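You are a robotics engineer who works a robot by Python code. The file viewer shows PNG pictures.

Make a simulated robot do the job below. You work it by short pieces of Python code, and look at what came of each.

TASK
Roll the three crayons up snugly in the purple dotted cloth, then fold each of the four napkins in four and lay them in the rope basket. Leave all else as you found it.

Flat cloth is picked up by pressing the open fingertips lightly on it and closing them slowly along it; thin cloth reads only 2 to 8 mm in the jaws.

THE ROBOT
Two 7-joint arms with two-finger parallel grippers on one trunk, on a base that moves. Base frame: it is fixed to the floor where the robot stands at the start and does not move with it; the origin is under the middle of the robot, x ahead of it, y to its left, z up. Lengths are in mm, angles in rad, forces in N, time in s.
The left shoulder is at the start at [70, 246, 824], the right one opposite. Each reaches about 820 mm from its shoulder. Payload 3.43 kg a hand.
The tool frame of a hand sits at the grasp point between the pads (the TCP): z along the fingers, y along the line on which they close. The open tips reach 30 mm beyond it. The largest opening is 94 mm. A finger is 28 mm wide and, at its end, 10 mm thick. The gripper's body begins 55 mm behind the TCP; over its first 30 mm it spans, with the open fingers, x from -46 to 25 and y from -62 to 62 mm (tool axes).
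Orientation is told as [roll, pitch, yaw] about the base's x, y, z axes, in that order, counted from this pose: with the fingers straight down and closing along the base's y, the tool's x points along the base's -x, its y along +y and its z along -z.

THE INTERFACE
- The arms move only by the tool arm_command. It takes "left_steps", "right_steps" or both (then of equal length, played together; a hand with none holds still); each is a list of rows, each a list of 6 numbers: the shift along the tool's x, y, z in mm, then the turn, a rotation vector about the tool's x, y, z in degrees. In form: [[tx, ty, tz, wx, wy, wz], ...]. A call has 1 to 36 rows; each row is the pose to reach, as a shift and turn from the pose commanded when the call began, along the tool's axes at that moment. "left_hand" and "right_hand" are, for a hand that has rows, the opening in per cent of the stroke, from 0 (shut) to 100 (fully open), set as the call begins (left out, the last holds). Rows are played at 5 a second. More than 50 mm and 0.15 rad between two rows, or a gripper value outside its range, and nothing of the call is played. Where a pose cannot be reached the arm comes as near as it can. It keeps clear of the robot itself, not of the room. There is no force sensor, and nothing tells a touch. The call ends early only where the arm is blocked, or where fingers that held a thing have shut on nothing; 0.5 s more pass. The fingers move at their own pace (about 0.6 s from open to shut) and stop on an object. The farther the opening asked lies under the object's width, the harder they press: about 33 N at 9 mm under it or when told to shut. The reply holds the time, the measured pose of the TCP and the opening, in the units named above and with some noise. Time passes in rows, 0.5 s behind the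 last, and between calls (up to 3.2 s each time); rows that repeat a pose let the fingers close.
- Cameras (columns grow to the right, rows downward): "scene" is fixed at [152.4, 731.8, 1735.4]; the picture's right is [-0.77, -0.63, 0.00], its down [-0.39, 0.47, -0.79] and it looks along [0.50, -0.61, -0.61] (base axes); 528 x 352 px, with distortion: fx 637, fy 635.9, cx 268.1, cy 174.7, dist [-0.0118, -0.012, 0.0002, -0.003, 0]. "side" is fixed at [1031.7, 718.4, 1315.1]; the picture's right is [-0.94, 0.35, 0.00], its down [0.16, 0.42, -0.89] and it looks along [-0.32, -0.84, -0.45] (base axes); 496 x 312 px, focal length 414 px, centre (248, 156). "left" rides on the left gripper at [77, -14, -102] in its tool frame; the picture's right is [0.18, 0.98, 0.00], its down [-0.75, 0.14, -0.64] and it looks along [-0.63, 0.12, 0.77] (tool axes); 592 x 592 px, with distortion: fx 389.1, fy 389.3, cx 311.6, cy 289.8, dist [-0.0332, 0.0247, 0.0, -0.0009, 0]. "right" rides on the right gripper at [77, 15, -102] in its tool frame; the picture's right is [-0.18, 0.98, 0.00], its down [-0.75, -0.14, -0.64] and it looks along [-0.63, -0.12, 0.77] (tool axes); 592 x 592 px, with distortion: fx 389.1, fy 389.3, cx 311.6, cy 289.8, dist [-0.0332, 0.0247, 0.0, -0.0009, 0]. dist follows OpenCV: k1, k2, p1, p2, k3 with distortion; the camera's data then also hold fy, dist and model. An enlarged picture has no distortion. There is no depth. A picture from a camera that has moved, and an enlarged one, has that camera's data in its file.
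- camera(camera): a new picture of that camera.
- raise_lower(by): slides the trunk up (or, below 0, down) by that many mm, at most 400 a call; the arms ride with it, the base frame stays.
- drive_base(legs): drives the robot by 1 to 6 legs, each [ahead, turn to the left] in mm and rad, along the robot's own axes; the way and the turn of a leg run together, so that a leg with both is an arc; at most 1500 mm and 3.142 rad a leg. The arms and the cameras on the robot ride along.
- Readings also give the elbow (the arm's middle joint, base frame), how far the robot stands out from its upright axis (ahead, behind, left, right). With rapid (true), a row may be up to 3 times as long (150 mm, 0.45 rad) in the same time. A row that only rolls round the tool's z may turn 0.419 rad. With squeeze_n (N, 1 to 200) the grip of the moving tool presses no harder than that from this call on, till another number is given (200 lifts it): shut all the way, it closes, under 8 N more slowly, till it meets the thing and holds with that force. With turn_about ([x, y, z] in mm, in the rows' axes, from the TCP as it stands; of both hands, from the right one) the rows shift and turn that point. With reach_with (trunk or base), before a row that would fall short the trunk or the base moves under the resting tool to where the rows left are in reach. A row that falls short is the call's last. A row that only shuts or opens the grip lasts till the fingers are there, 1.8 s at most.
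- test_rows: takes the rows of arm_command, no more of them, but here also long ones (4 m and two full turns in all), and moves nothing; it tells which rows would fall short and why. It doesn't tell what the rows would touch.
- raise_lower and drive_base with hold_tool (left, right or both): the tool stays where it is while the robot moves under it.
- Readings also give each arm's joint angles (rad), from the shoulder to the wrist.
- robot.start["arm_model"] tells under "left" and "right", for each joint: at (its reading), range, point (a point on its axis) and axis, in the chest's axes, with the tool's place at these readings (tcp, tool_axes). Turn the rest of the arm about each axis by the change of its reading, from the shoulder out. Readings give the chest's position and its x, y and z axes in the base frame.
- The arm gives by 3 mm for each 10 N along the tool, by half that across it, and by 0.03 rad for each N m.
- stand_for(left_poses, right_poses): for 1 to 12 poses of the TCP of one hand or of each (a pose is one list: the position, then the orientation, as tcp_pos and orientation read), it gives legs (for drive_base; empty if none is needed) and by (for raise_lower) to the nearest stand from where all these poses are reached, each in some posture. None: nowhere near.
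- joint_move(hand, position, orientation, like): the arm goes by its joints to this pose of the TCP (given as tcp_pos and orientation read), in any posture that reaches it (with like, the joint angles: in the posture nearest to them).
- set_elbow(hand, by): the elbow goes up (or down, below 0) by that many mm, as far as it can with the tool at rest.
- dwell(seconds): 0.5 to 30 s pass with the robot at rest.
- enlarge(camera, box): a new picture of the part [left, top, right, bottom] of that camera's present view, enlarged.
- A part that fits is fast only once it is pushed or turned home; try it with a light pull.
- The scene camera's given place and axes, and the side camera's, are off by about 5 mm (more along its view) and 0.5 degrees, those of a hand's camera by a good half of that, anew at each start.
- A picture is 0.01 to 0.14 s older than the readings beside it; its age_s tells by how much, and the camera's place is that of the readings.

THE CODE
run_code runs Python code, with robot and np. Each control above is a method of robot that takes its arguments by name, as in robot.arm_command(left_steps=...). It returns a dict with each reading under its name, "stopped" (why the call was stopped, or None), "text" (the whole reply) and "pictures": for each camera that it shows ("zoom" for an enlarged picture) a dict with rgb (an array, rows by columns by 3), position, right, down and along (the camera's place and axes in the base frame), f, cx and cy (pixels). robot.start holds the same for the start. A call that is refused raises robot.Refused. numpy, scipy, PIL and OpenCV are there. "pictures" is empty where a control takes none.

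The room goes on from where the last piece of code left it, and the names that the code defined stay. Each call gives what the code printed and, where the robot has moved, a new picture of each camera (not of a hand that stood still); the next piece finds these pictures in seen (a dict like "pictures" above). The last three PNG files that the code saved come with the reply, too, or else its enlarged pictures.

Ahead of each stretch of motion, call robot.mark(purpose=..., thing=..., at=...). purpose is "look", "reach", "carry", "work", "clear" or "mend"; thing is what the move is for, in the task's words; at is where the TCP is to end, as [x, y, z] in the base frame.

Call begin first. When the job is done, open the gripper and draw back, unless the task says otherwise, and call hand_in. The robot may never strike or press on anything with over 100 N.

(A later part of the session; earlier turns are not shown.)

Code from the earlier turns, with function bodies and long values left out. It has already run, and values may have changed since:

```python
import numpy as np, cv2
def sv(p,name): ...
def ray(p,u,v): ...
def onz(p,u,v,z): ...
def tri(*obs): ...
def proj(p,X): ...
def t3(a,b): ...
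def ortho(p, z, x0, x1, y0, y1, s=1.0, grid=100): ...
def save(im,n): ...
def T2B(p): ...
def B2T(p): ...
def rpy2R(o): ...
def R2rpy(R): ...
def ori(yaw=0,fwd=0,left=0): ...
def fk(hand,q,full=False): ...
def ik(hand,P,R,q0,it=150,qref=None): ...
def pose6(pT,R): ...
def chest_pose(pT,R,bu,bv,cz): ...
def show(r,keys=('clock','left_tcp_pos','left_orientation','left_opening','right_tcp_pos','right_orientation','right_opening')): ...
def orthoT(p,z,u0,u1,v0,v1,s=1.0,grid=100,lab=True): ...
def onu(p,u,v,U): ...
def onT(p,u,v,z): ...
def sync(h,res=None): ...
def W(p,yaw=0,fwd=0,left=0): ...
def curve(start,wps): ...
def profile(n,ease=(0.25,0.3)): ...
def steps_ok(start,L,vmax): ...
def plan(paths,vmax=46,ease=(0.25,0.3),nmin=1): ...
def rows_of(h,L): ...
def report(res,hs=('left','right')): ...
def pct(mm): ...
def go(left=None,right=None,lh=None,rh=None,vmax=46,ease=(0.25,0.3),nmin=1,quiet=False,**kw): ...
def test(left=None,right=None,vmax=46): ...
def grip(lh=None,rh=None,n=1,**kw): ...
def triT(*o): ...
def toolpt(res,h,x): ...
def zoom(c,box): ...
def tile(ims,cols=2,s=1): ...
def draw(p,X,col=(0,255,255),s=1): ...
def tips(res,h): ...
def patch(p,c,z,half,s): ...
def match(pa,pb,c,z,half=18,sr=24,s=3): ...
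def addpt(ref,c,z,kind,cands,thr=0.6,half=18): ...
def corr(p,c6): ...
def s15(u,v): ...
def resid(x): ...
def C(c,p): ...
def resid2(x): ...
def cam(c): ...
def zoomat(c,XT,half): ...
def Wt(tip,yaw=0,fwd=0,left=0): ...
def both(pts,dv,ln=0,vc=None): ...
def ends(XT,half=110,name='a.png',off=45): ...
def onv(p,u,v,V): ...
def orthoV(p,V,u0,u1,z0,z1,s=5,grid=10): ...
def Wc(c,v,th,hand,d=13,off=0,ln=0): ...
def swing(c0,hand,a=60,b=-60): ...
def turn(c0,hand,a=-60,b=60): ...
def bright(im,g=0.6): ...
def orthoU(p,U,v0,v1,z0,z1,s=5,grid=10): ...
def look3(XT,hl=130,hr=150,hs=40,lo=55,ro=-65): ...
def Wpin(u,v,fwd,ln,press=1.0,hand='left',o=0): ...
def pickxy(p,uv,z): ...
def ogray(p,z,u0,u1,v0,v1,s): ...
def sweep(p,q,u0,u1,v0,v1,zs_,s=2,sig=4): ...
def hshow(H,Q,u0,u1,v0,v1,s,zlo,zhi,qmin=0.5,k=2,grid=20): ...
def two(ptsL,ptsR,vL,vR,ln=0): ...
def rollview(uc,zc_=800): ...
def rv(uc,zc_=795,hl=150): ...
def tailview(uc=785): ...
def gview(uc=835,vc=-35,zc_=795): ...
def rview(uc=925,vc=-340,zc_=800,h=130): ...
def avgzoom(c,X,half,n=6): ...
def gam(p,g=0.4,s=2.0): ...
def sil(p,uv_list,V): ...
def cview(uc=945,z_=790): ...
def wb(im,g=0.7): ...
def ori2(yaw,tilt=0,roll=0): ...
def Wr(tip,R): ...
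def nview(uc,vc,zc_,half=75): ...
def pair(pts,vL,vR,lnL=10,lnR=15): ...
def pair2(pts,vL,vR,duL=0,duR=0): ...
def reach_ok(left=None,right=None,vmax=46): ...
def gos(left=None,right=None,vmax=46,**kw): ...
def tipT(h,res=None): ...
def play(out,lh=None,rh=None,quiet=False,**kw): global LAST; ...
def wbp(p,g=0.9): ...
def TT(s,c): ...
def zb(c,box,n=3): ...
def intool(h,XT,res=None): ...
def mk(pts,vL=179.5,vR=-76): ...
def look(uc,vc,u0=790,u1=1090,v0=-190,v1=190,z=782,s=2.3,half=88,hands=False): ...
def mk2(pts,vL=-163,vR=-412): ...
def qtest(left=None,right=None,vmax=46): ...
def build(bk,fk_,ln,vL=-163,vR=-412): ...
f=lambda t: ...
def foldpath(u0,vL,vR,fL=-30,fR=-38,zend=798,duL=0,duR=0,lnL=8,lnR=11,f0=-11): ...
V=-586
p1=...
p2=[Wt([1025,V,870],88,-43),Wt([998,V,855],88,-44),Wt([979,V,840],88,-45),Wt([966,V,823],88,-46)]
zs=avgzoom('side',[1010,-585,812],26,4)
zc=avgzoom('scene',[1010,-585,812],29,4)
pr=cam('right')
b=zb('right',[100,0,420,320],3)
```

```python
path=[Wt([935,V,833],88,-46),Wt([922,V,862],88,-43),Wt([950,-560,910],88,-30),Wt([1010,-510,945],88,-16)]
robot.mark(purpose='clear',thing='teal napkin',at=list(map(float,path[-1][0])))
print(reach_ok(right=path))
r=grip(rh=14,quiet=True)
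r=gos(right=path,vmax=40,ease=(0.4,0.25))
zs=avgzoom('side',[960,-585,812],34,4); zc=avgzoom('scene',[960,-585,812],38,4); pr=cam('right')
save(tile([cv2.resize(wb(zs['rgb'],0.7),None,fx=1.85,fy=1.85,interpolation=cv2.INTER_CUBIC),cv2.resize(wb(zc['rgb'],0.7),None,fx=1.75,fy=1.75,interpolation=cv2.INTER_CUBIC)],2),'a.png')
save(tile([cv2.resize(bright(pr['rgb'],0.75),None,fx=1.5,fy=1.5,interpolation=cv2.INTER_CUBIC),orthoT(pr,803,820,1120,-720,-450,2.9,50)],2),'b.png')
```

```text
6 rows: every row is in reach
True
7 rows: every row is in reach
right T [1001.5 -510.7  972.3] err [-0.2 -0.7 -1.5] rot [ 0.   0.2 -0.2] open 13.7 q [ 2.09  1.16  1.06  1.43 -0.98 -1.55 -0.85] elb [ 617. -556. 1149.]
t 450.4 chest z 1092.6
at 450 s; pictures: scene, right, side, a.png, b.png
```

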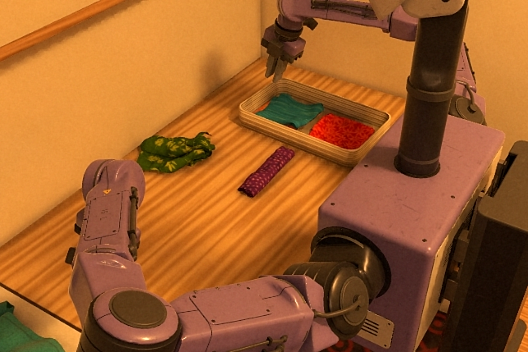

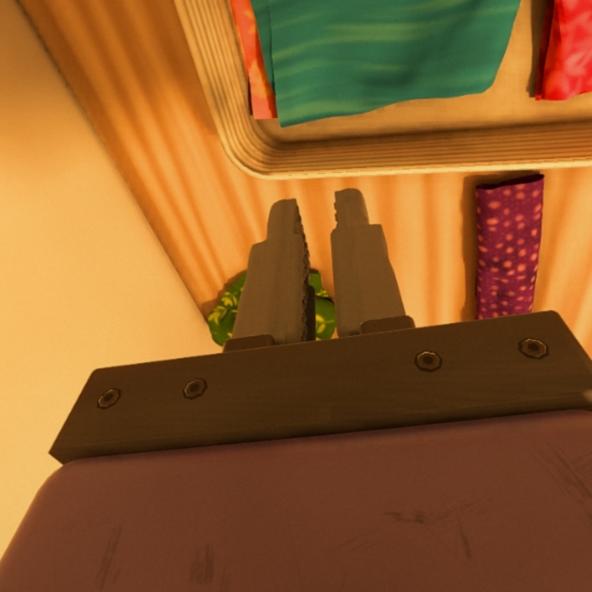

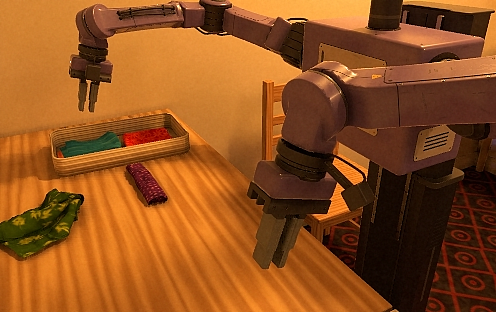

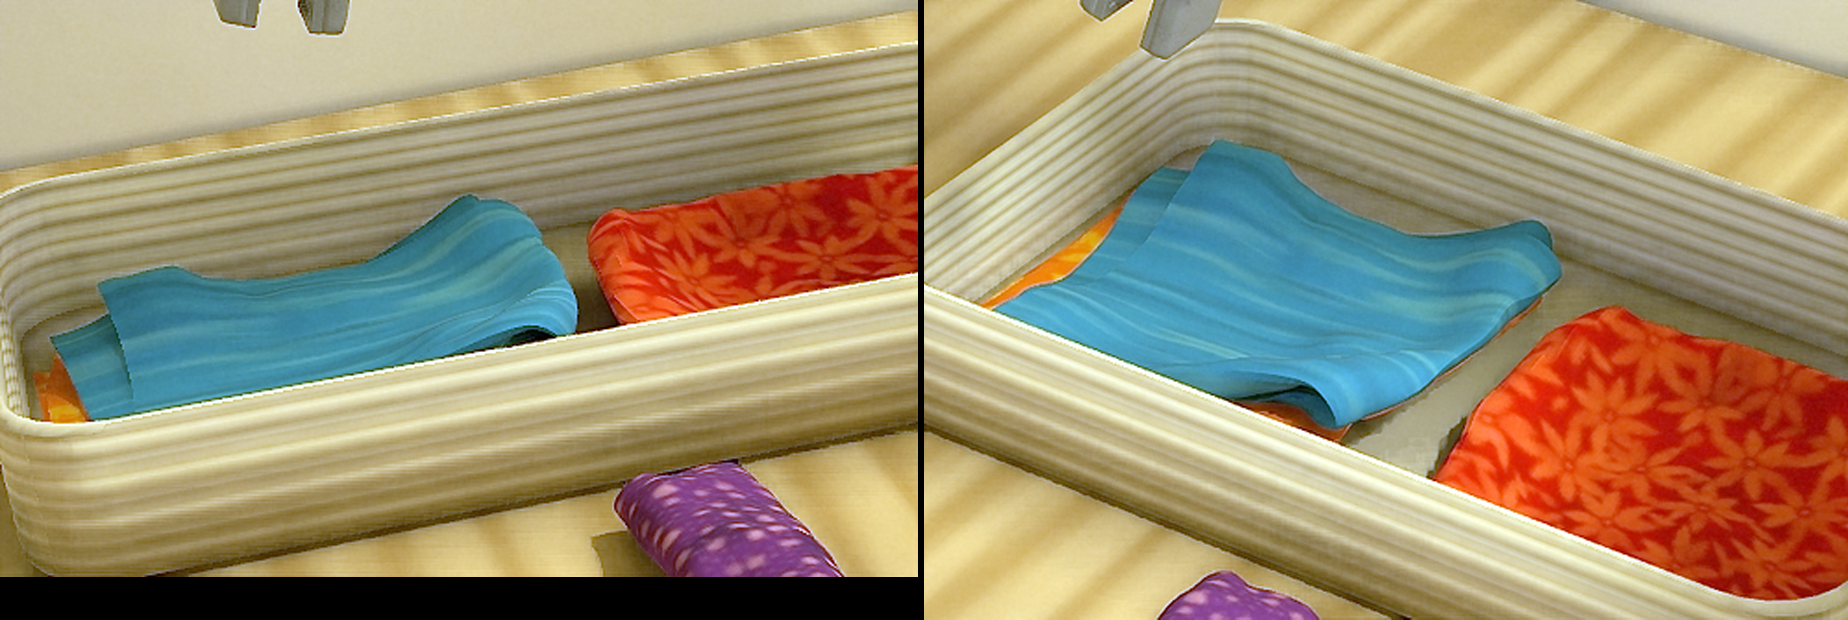

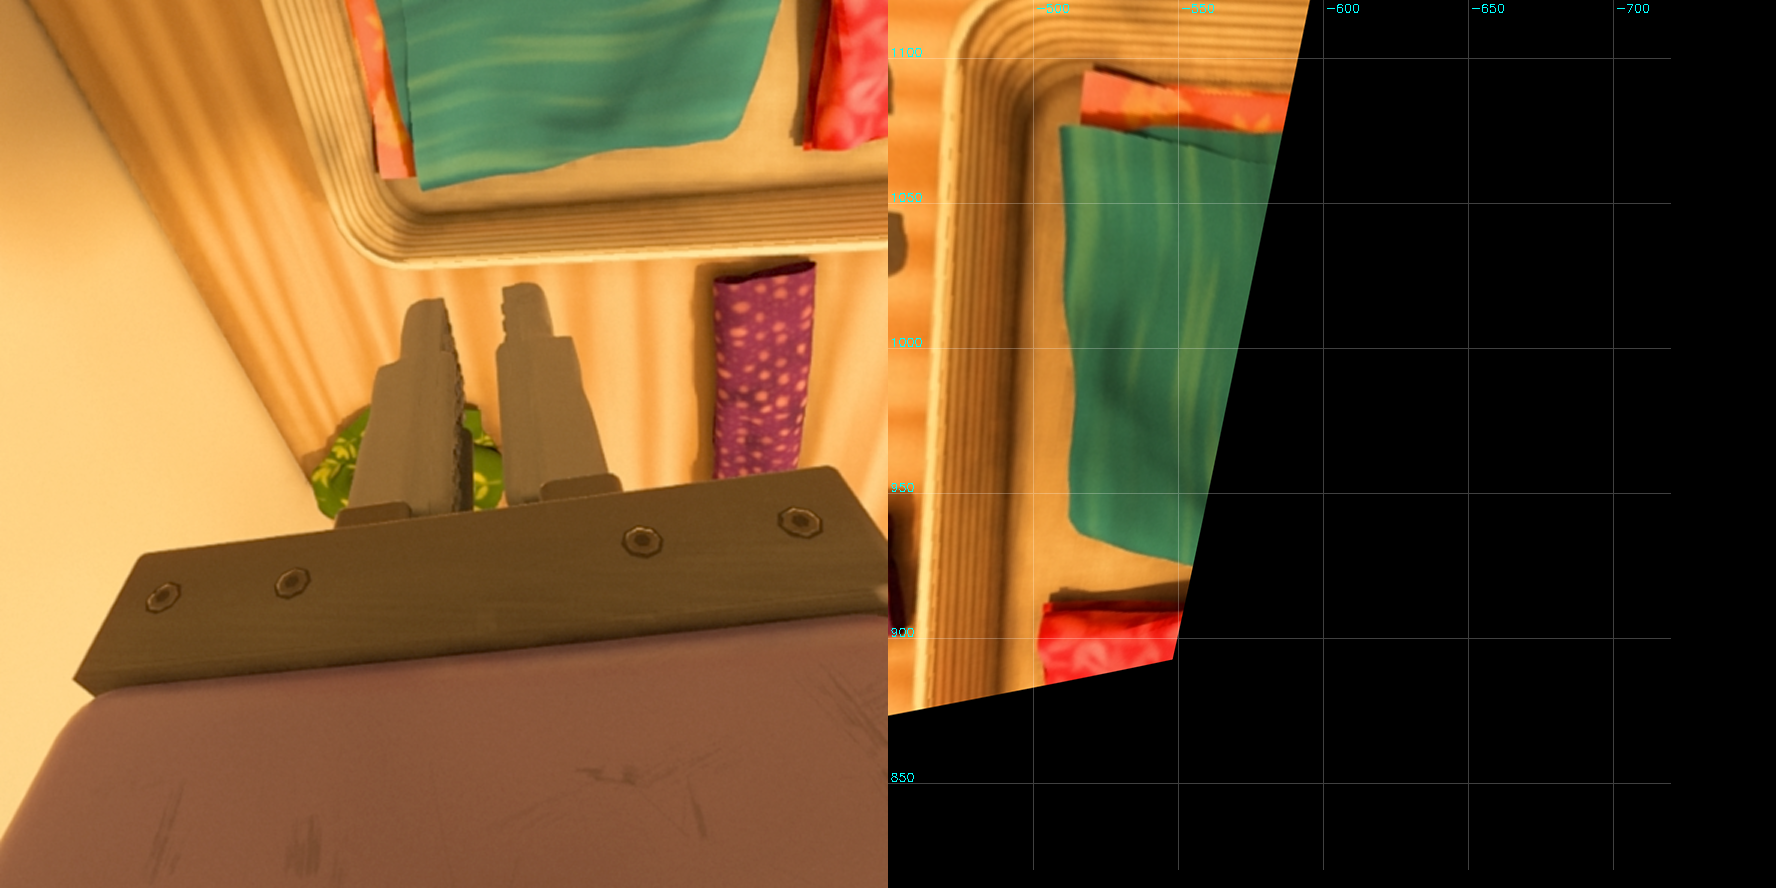

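```python
zsx=zoomat('side',[1070,-585,850],36*1.15); zcx=zoomat('scene',[1070,-585,850],36*1.25)
def TX(s,c): return triT((zsx,s[0]/1.85,s[1]/1.85),(zcx,(c[0]-924)/1.75,c[1]/1.75))
print('top-left corner',TX((305,550),(1150,480)))
for V_ in (-510,-525,-540,-555,-570): print(V_,onv(zsx,358/1.85,520/1.85,V_),onv(zsx,210/1.85,450/1.85,V_-100))
for px in [(1335,428),(1290,412),(1240,400)]: print(onT(zc,(px[0]-924)/1.75,px[1]/1.75,800),onT(zc,(px[0]-924)/1.75,px[1]/1.75,808))
zs=avgzoom('side',[1175,-280,795],46,5); zc=avgzoom('scene',[1175,-280,795],36,5)
save(tile([cv2.resize(wb(zs['rgb'],0.55),None,fx=1.85,fy=1.85,interpolation=cv2.INTER_CUBIC),cv2.resize(wb(zc['rgb'],0.55),None,fx=1.75,fy=1.75,interpolation=cv2.INTER_CUBIC)],2),'a.png')
def wbq(p,g=0.55):
    q=dict(p); q['rgb']=wb(p['rgb'],g); return q
save(tile([orthoT(wbq(p),788,1040,1290,-430,-130,3,50) for p in (zs,zc)],2),'b.png')
```

```text
top-left corner (array([1140.7, -517.5,  782. ]), [1.3, 1.3])
-510 [1121.1 -510.   794.6] [1167.1 -610.   790.7]
-525 [1121.1 -525.   787.5] [1167.7 -625.   784.2]
-540 [1121.1 -540.   780.4] [1168.3 -640.   777.6]
-555 [1121.1 -555.   773.3] [1168.9 -655.   771.1]
-570 [1121.2 -570.   766.2] [1169.4 -670.   764.5]
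[ 946.6 -529.8  800. ] [ 940.6 -519.2  808. ]
[ 963.9 -529.9  800. ] [ 957.8 -519.3  808. ]
[ 981.6 -527.   800. ] [ 975.3 -516.4  808. ]
at 450 s; pictures: a.png, b.png
```

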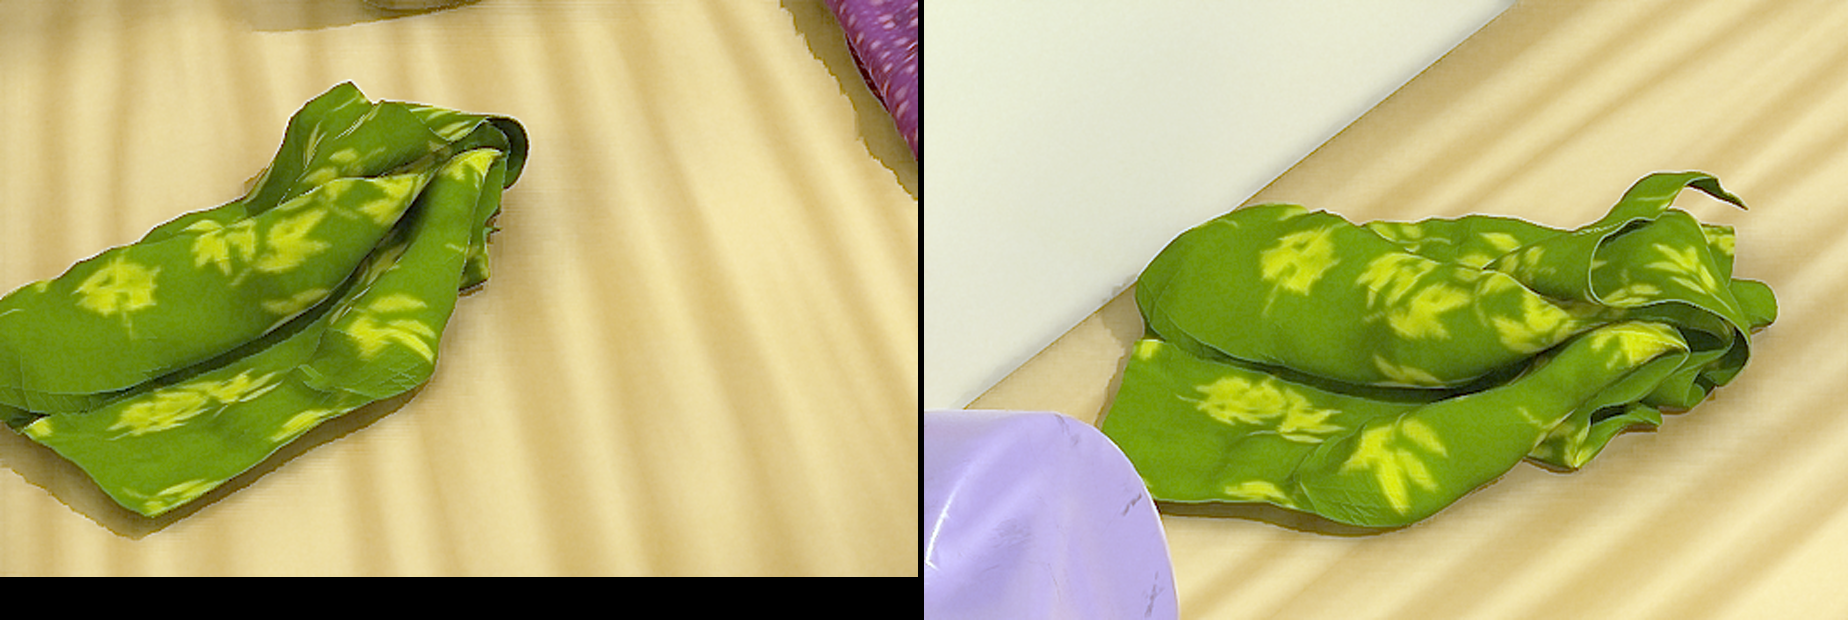

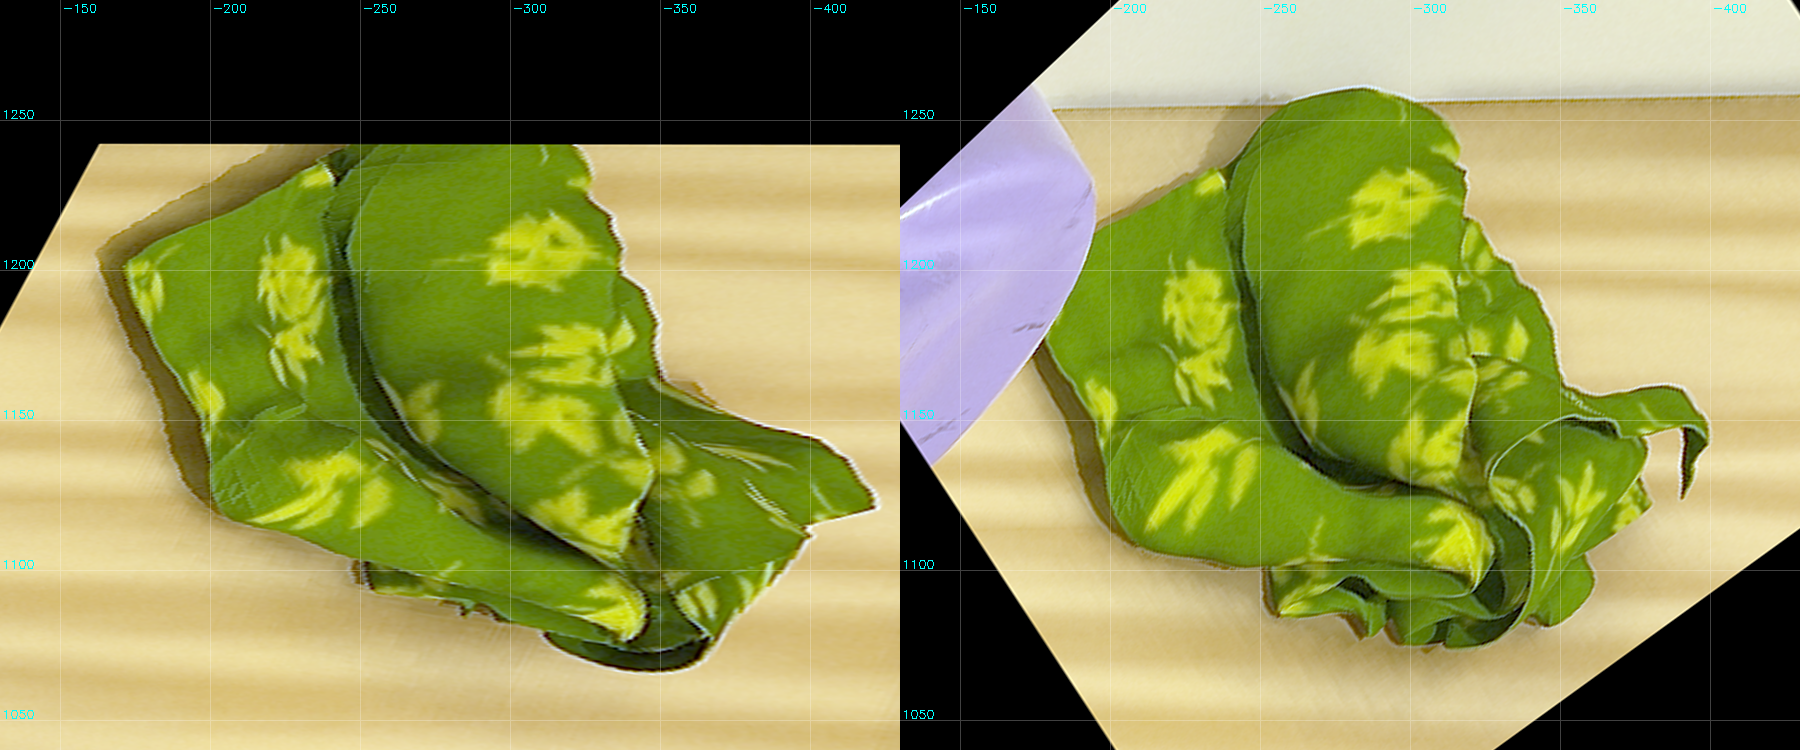

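```python
zs=avgzoom('side',[1125,-340,805],26,6); zc=avgzoom('scene',[1125,-340,805],29,6)
save(tile([cv2.resize(wb(zs['rgb'],0.5),None,fx=1.85,fy=1.85,interpolation=cv2.INTER_CUBIC),cv2.resize(wb(zc['rgb'],0.5),None,fx=1.75,fy=1.75,interpolation=cv2.INTER_CUBIC)],2),'a.png')
b=zb('right',[190,230,350,390],4); save(cv2.resize(bright(b['rgb'],0.5),None,fx=1.5,fy=1.5,interpolation=cv2.INTER_CUBIC),'b.png')
```

```text
at 450 s; pictures: a.png, b.png
```

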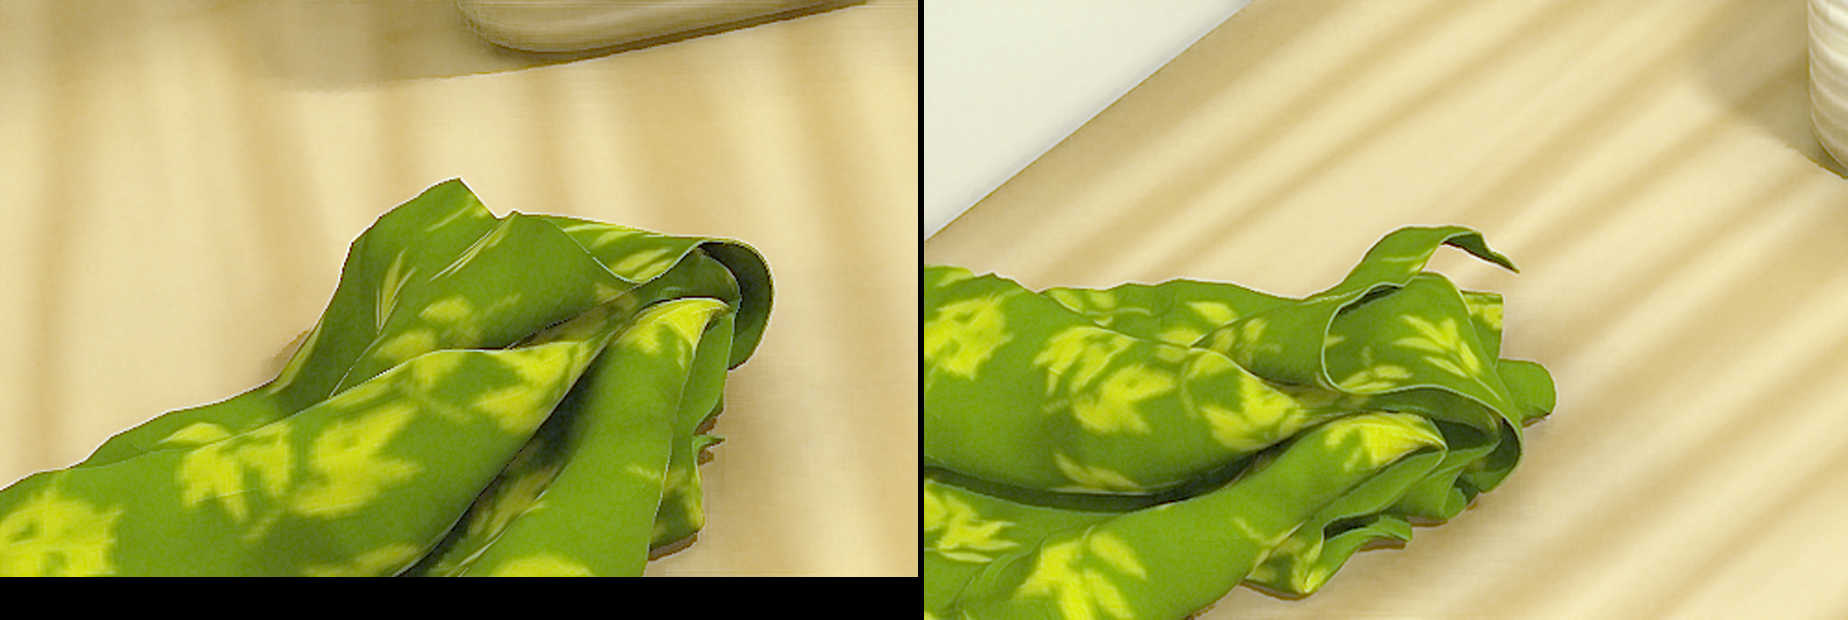

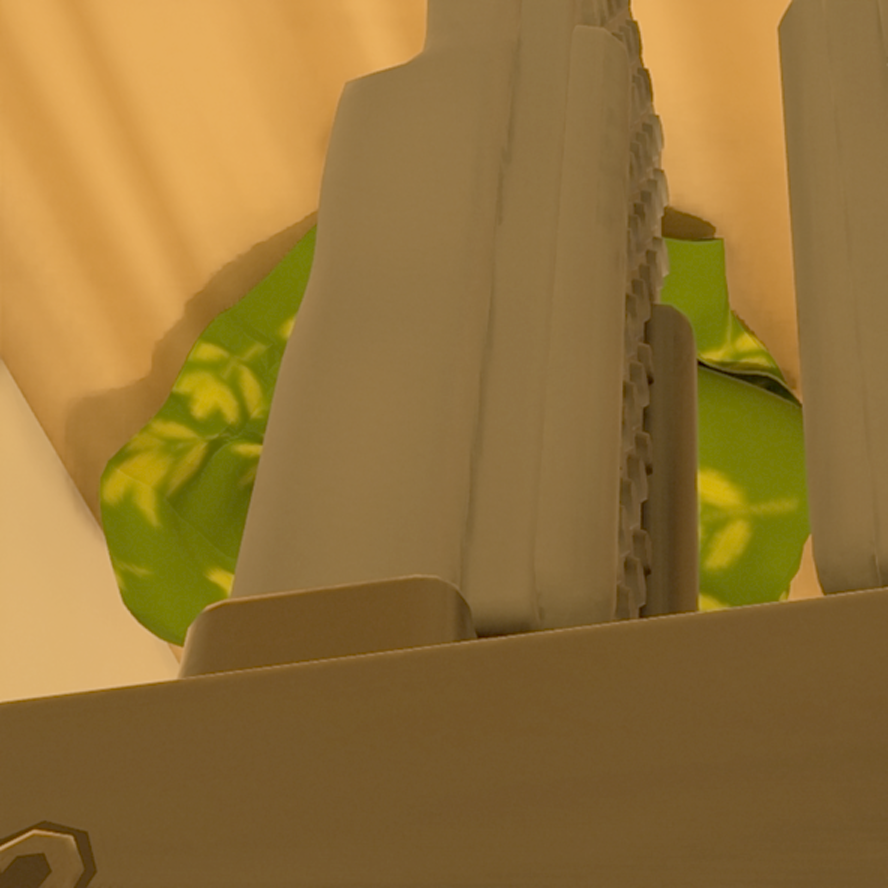

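```python
print('B',triT((zc,(1518-924)/1.75,270/1.75),(b,724/1.5,238/1.5)))
print('B side?',TT((460,179),(1518,270)),TT((460,179),(1480,235)),TT((460,179),(1445,238)))
print(TT((380,217),(1400,230)),TT((497,217),(1420,275)),TT((513,212),(1400,285)),TT((635,282),(1325,380)),TT((770,300),(1520,450)))
print('C2',TT((724,440),(1412,538)),'C1',TT((700,530),(1312,592)))
```

```text
B (array([1090. , -365.2,  805.4]), [14.0, 14.0])
B side? (array([1118.1, -383.3,  801.4]), [5.5, 5.5]) (array([1119.8, -371.3,  812.4]), [0.9, 0.9]) (array([1119.8, -357.7,  819.3]), [1.1, 1.1])
(array([1136.1, -360.8,  813.6]), [0.8, 0.8]) (array([1114.9, -341.6,  818.2]), [0.1, 0.1]) (array([1111.7, -330. ,  824. ]), [0.8, 0.8]) (array([1094.3, -279.6,  831. ]), [0.4, 0.4]) (array([1068.7, -318.1,  797.9]), [0.5, 0.5])
C2 (array([1083.8, -294.3,  781.3]), [0.2, 0.2]) C1 (array([1092.7, -267.1,  778.8]), [0.2, 0.2])
at 450 s; pictures: none, as the robot has not moved
```

```python
path=[Wt([1055,-440,915],45,-16),Wt([1102,-372,868],0,-18)]
robot.mark(purpose='reach',thing='green napkin',at=list(map(float,path[-1][0])))
r=gos(right=path,rh=44)
pr=cam('right'); b=zb('right',[150,0,490,340],3)
save(tile([cv2.resize(bright(b['rgb'],0.6),None,fx=1.55,fy=1.55,interpolation=cv2.INTER_CUBIC),cv2.resize(bright(pr['rgb'],0.7),None,fx=1.55,fy=1.55,interpolation=cv2.INTER_CUBIC)],2),'b.png')
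```

```text
14 rows: every row is in reach
right T [1092.8 -373.3  895.4] err [ 0.  -1.3 -1.1] rot [ 0.3  0.2 -0.2] open 43.7 q [ 1.91  0.67  0.92  1.18 -0.95 -1.18  0.74] elb [ 721. -464. 1156.]
t 453.6 chest z 1091.8
at 454 s; pictures: scene, right, side, b.png
```

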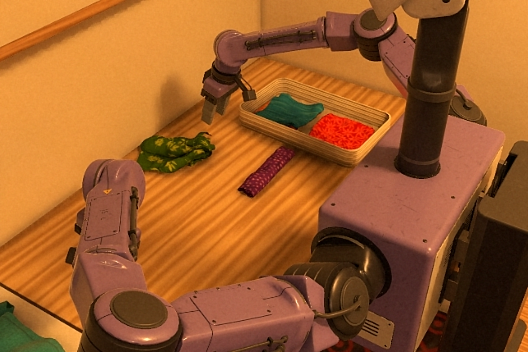

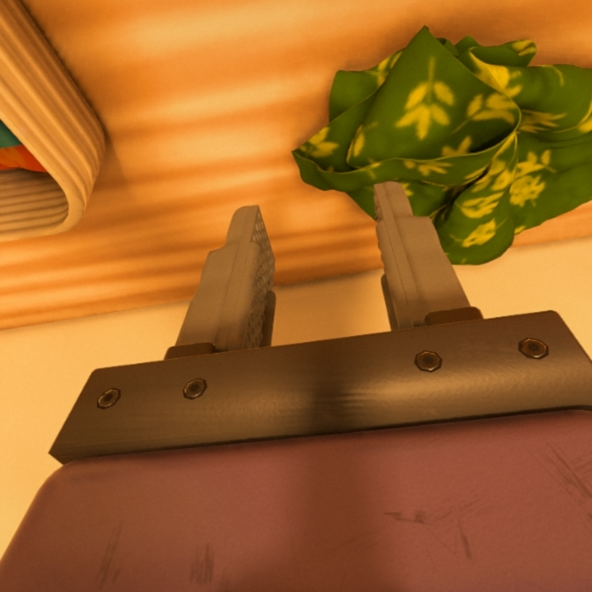

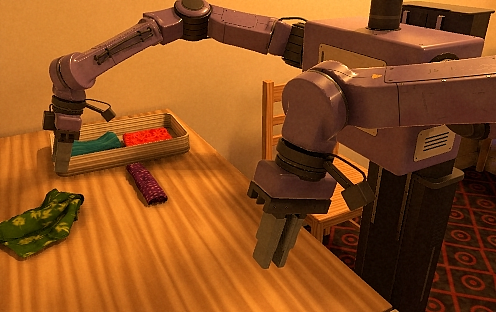

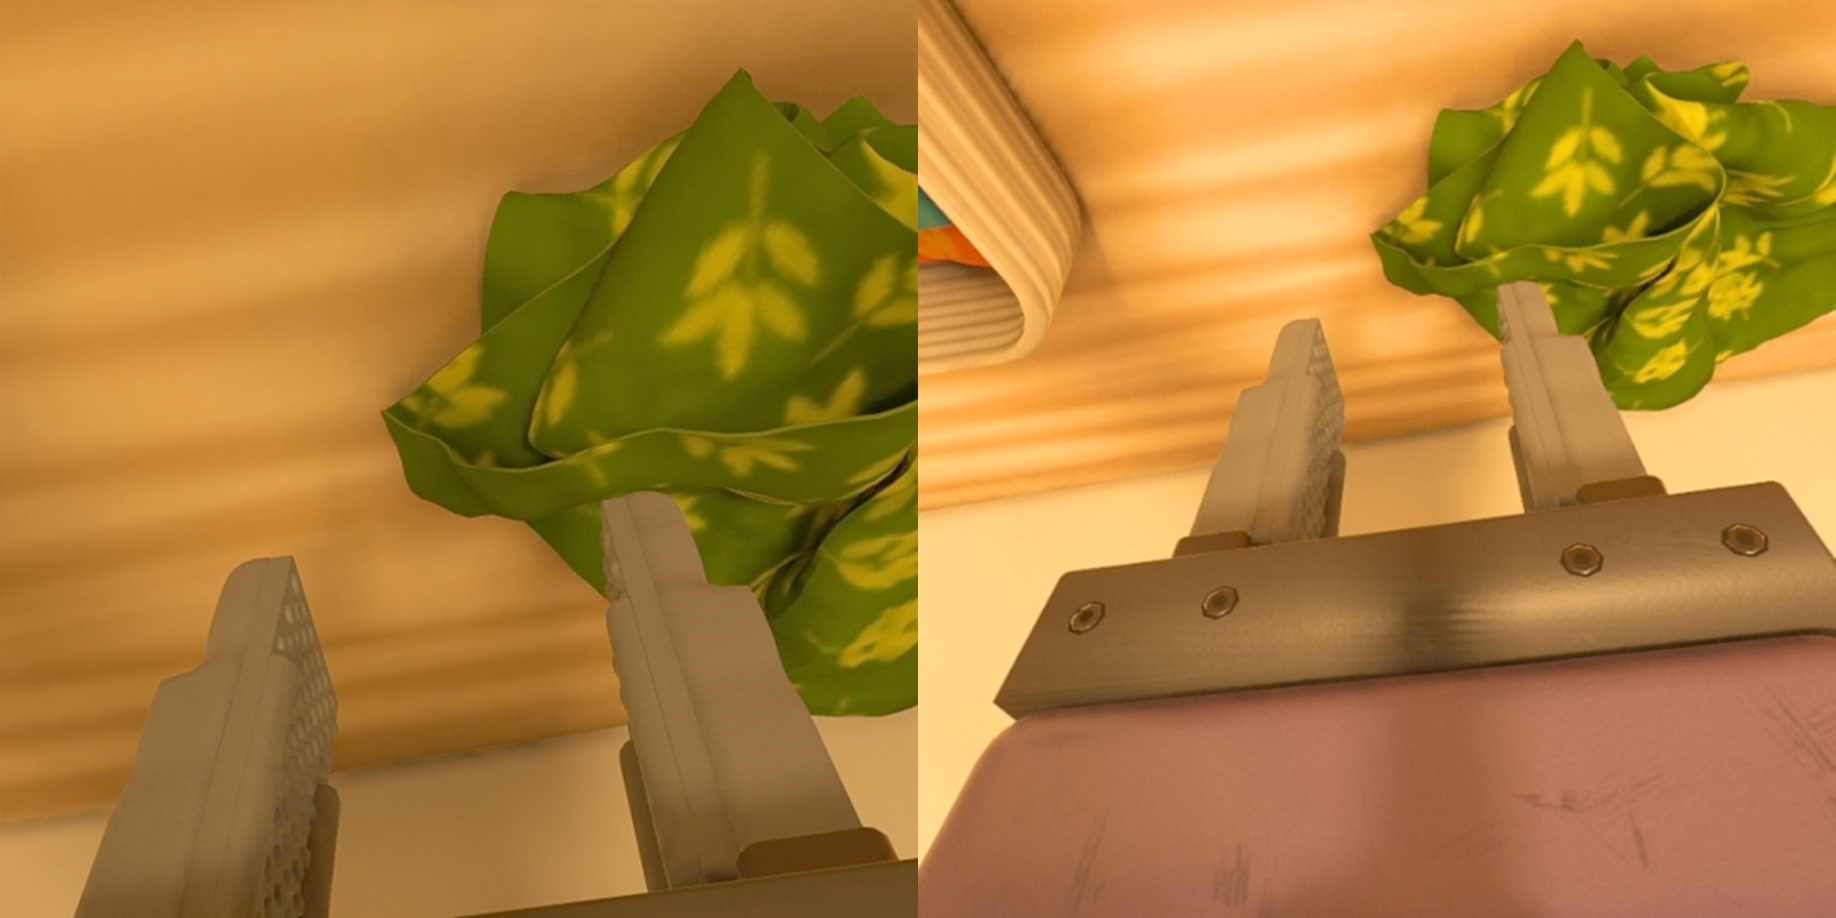

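```python
def TB(bp,c): return triT((b,bp[0]/1.55,bp[1]/1.55),(zc,(c[0]-924)/1.75,c[1]/1.75))
def TS(bp,s): return triT((b,bp[0]/1.55,bp[1]/1.55),(zs,s[0]/1.85,s[1]/1.85))
print('B',TB((383,410),(1518,270)),'D?',TB((392,408),(1502,295)))
for bp in [(430,435),(470,463),(540,465),(600,448),(660,431),(760,430)]:
    print(bp,[TB(bp,c) for c in [(1490,255),(1465,243),(1445,240),(1420,275),(1400,285)]] if False else '', onT(b,bp[0]/1.55,bp[1]/1.55,815))
print('top edge',TB((470,463),(1445,240)),TS((470,463),(460,179)),TS((405,490),(460,179)),TS((660,431),(513,212)),TS((405,490),(430,188)),TS((470,515),(380,217)))
print('lobe',TB((510,192),(1553,400)))
zc2=avgzoom('scene',[1118,-368,805],14,6); zs2=avgzoom('side',[1118,-368,805],14,6); b2=zb('right',[270,110,390,230],4)
save(tile([cv2.resize(wb(zs2['rgb'],0.5),None,fx=1.85,fy=1.85,interpolation=cv2.INTER_CUBIC),cv2.resize(wb(zc2['rgb'],0.5),None,fx=1.75,fy=1.75,interpolation=cv2.INTER_CUBIC)],2),'a.png')
save(cv2.resize(bright(b2['rgb'],0.55),None,fx=1.5,fy=1.5,interpolation=cv2.INTER_CUBIC),'b.png')
```

```text
B (array([1120.4, -386.4,  792. ]), [0.2, 0.2]) D? (array([1125.9, -385.5,  783.5]), [0.5, 0.5])
(430, 435)  [1110.2 -375.9  815. ]
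(470, 463)  [1118.5 -369.5  815. ]
(540, 465)  [1122.1 -356.2  815. ]
(600, 448)  [1120.7 -344.5  815. ]
(660, 431)  [1119.3 -333.   815. ]
(760, 430)  [1123.5 -314.   815. ]
top edge (array([1128.4, -369.9,  805.9]), [1.7, 1.7]) (array([1119.8, -369.7,  813.9]), [0.4, 0.4]) (array([1122.2, -382.4,  810.2]), [3.2, 3.2]) (array([1112.2, -334.3,  822.8]), [0.3, 0.3]) (array([1127. , -383.7,  807.5]), [1.3, 1.3]) (array([1136.9, -371.8,  808.8]), [0.4, 0.4])
lobe (array([1086. , -354.4,  784.5]), [0.6, 0.6])
at 454 s; pictures: a.png, b.png
```

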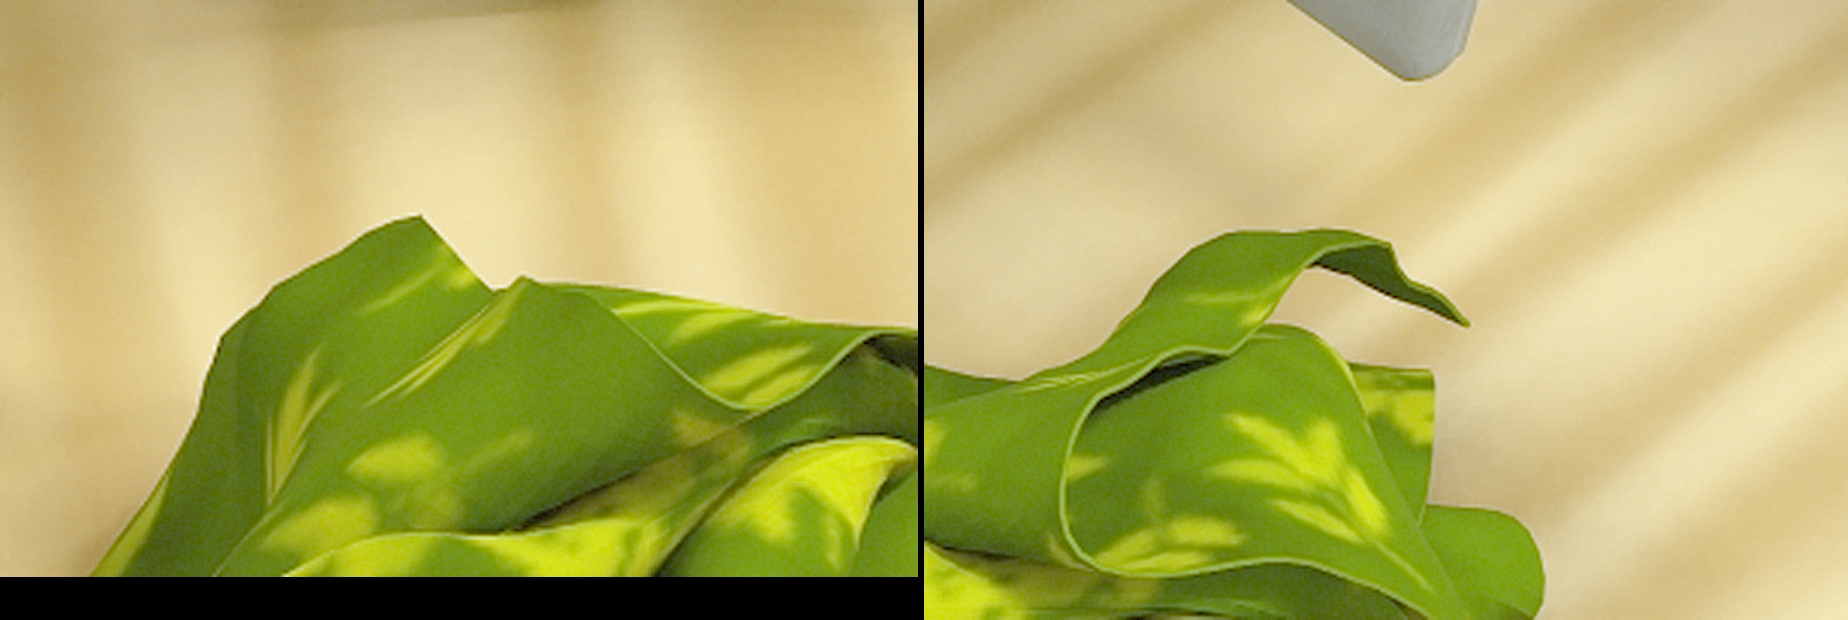

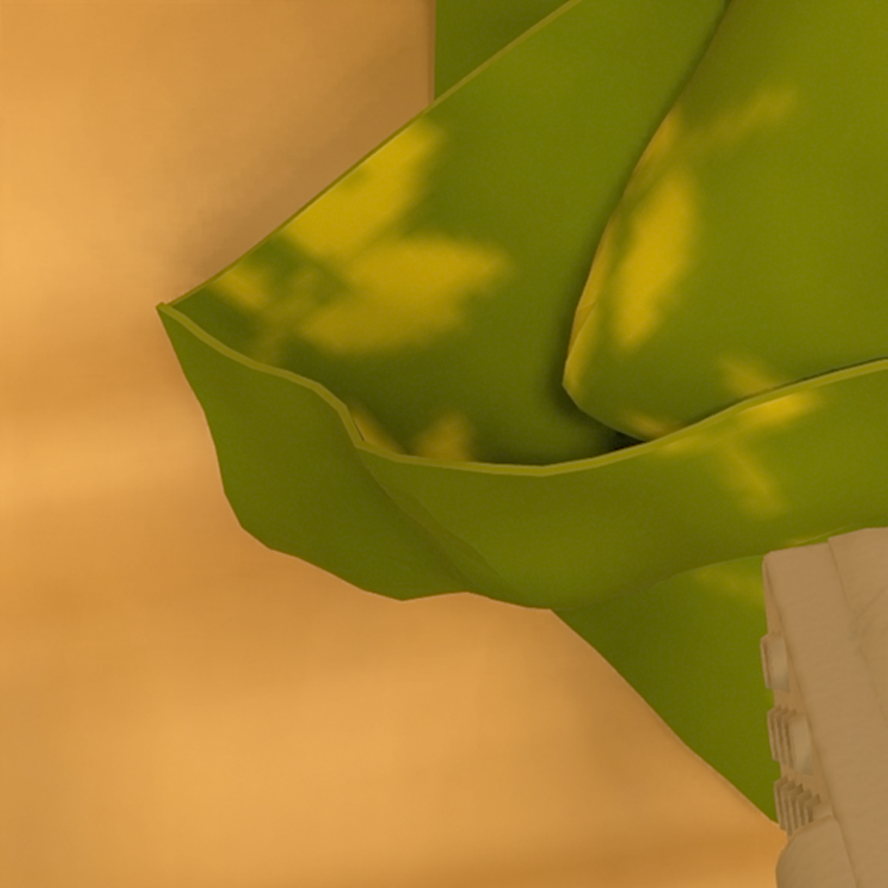

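```python
def curve_match(pa,ptsA,pb,ptsB):
    B_=np.array(ptsB,float); t=np.linspace(0,len(B_)-1,200); Bi=np.stack([np.interp(t,np.arange(len(B_)),B_[:,k]) for k in (0,1)],1)
    for q in ptsA:
        res=[(tri((pa,*q),(pb,*x))) for x in Bi]; es=np.array([r_[1][0] for r_ in res])
        idx=[i for i in range(len(es)) if es[i]<=es[max(i-1,0)] and es[i]<=es[min(i+1,len(es)-1)] and es[i]<1.5]
        seen_=[]
        for i in idx:
            X=B2T(res[i][0]).round(0)
            if not any(np.linalg.norm(X-s)<4 for s in seen_): seen_.append(X)
        print(np.round(q,0),[s.tolist() for s in seen_],round(es.min(),1))
sc=lambda L:[((x-924)/1.75,y/1.75) for x,y in L]; sd=lambda L:[(x/1.85,y/1.85) for x,y in L]; hb=lambda L:[(x/1.5,y/1.5) for x,y in L]
E1b=hb([(160,303),(250,362),(320,385),(360,445),(450,467),(550,470),(650,445),(760,400),(880,368)])
E1c=sc([(1468,325),(1440,295),(1405,275),(1390,245),(1345,243),(1310,265),(1275,315),(1230,352),(1180,350),(1100,395)])
print('E1'); curve_match(b2,E1b,zc2,E1c)
print('E2'); curve_match(b2,hb([(205,410),(240,525),(320,560),(400,600),(465,592),(550,608)]),zc2,sc([(1468,325),(1430,305),(1390,288),(1350,275),(1312,265)]))
print('E2 side'); curve_match(b2,hb([(205,410),(240,525),(320,560),(400,600),(465,592),(550,608)]),zs2,sd([(420,215),(370,232),(270,290),(222,335),(195,420),(150,490)]))
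```

```text
E1
[107. 202.] [[1121.0, -387.0, 791.0]] 0.0
[167. 241.] [[1121.0, -380.0, 800.0]] 0.0
[213. 257.] [[1120.0, -375.0, 805.0]] 0.0
[240. 297.] [[1121.0, -373.0, 810.0], [1126.0, -373.0, 808.0], [1138.0, -374.0, 793.0], [1141.0, -374.0, 789.0]] 0.0
[300. 311.] [[1118.0, -367.0, 816.0], [1122.0, -367.0, 814.0], [1125.0, -367.0, 811.0], [1128.0, -367.0, 808.0], [1131.0, -367.0, 804.0], [1133.0, -367.0, 800.0], [1136.0, -367.0, 797.0], [1139.0, -367.0, 794.0], [1142.0, -367.0, 790.0], [1146.0, -367.0, 788.0]] 0.0
[367. 313.] [[1116.0, -360.0, 821.0], [1119.0, -360.0, 818.0], [1122.0, -360.0, 815.0], [1125.0, -360.0, 811.0], [1128.0, -360.0, 807.0], [1131.0, -360.0, 804.0], [1134.0, -359.0, 801.0], [1139.0, -359.0, 796.0], [1143.0, -359.0, 793.0], [1147.0, -359.0, 789.0]] 0.0
[433. 297.] [[1110.0, -353.0, 827.0], [1113.0, -353.0, 824.0], [1116.0, -353.0, 821.0], [1119.0, -353.0, 818.0], [1121.0, -352.0, 814.0], [1124.0, -352.0, 811.0], [1127.0, -352.0, 808.0], [1131.0, -352.0, 804.0], [1136.0, -351.0, 800.0], [1139.0, -351.0, 797.0]] 0.0
[507. 267.] [[1103.0, -346.0, 833.0], [1106.0, -346.0, 830.0], [1110.0, -346.0, 827.0], [1113.0, -345.0, 823.0], [1116.0, -345.0, 819.0], [1119.0, -345.0, 816.0], [1121.0, -344.0, 812.0], [1126.0, -344.0, 809.0]] 0.0
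[587. 245.] [[1097.0, -340.0, 839.0], [1101.0, -339.0, 836.0], [1104.0, -339.0, 833.0], [1107.0, -338.0, 830.0], [1109.0, -338.0, 826.0], [1112.0, -337.0, 823.0], [1115.0, -337.0, 819.0], [1119.0, -336.0, 816.0]] 0.0
E2
[137. 273.] [[1127.0, -385.0, 794.0], [1131.0, -385.0, 793.0]] 0.0
[160. 350.] [[1139.0, -385.0, 794.0]] 0.0
[213. 373.] [] 1.8
[267. 400.] [] 3.9
[310. 395.] [] 4.1
[367. 405.] [] 5.2
E2 side
[137. 273.] [[1120.0, -384.0, 806.0]] 0.8
[160. 350.] [[1126.0, -382.0, 808.0], [1130.0, -383.0, 806.0], [1133.0, -384.0, 803.0], [1137.0, -384.0, 800.0], [1143.0, -386.0, 793.0], [1146.0, -386.0, 789.0], [1149.0, -386.0, 785.0], [1152.0, -386.0, 782.0], [1154.0, -387.0, 778.0]] 0.0
[213. 373.] [[1130.0, -377.0, 810.0], [1133.0, -378.0, 807.0], [1137.0, -378.0, 805.0], [1140.0, -379.0, 802.0], [1143.0, -379.0, 799.0], [1145.0, -379.0, 795.0], [1148.0, -379.0, 791.0], [1151.0, -379.0, 788.0], [1154.0, -380.0, 784.0]] 0.0
[267. 400.] [[1134.0, -372.0, 811.0], [1138.0, -372.0, 808.0], [1141.0, -372.0, 805.0], [1144.0, -373.0, 802.0], [1147.0, -373.0, 798.0]] 0.1
[310. 395.] [[1131.0, -367.0, 815.0], [1135.0, -367.0, 812.0], [1138.0, -367.0, 809.0], [1141.0, -368.0, 806.0], [1144.0, -368.0, 803.0], [1147.0, -367.0, 799.0], [1150.0, -367.0, 796.0], [1152.0, -367.0, 792.0]] 0.0
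[367. 405.] [[1131.0, -360.0, 818.0], [1135.0, -361.0, 815.0], [1138.0, -361.0, 812.0], [1142.0, -361.0, 810.0], [1144.0, -361.0, 806.0], [1147.0, -361.0, 803.0], [1149.0, -361.0, 799.0], [1152.0, -361.0, 796.0]] 0.0
at 454 s; pictures: none, as the robot has not moved
```

```python
path=[Wt([1118,-376,850],55,-15,-8),Wt([1128,-378,826],88,-13,-14),Wt([1132,-378,808],90,-12,-15),Wt([1133,-378,794.5],90,-12,-15)]
robot.mark(purpose='reach',thing='green napkin',at=list(map(float,path[-1][0])))
r=gos(right=path,vmax=30,ease=(0.15,0.45))
zc2=avgzoom('scene',[1125,-368,805],17,3); zs2=avgzoom('side',[1125,-368,805],17,3); b2=zb('right',[190,60,450,320],2)
save(tile([cv2.resize(wb(zs2['rgb'],0.5),None,fx=1.85,fy=1.85,interpolation=cv2.INTER_CUBIC),cv2.resize(wb(zc2['rgb'],0.5),None,fx=1.75,fy=1.75,interpolation=cv2.INTER_CUBIC)],2),'a.png')
save(cv2.resize(bright(b2['rgb'],0.55),None,fx=1.5,fy=1.5,interpolation=cv2.INTER_CUBIC),'b.png')
```

```text
22 rows: every row is in reach
right T [1126.8 -387.1  820.9] err [-0.2 -1.3 -1.9] rot [ 0.3  0.1 -0.2] open 43.7 q [ 1.48  0.44  1.33  0.43 -0.66 -1.4  -1.3 ] elb [ 760. -400. 1059.]
t 458.8 chest z 1092.0
at 459 s; pictures: scene, right, side, a.png, b.png
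```

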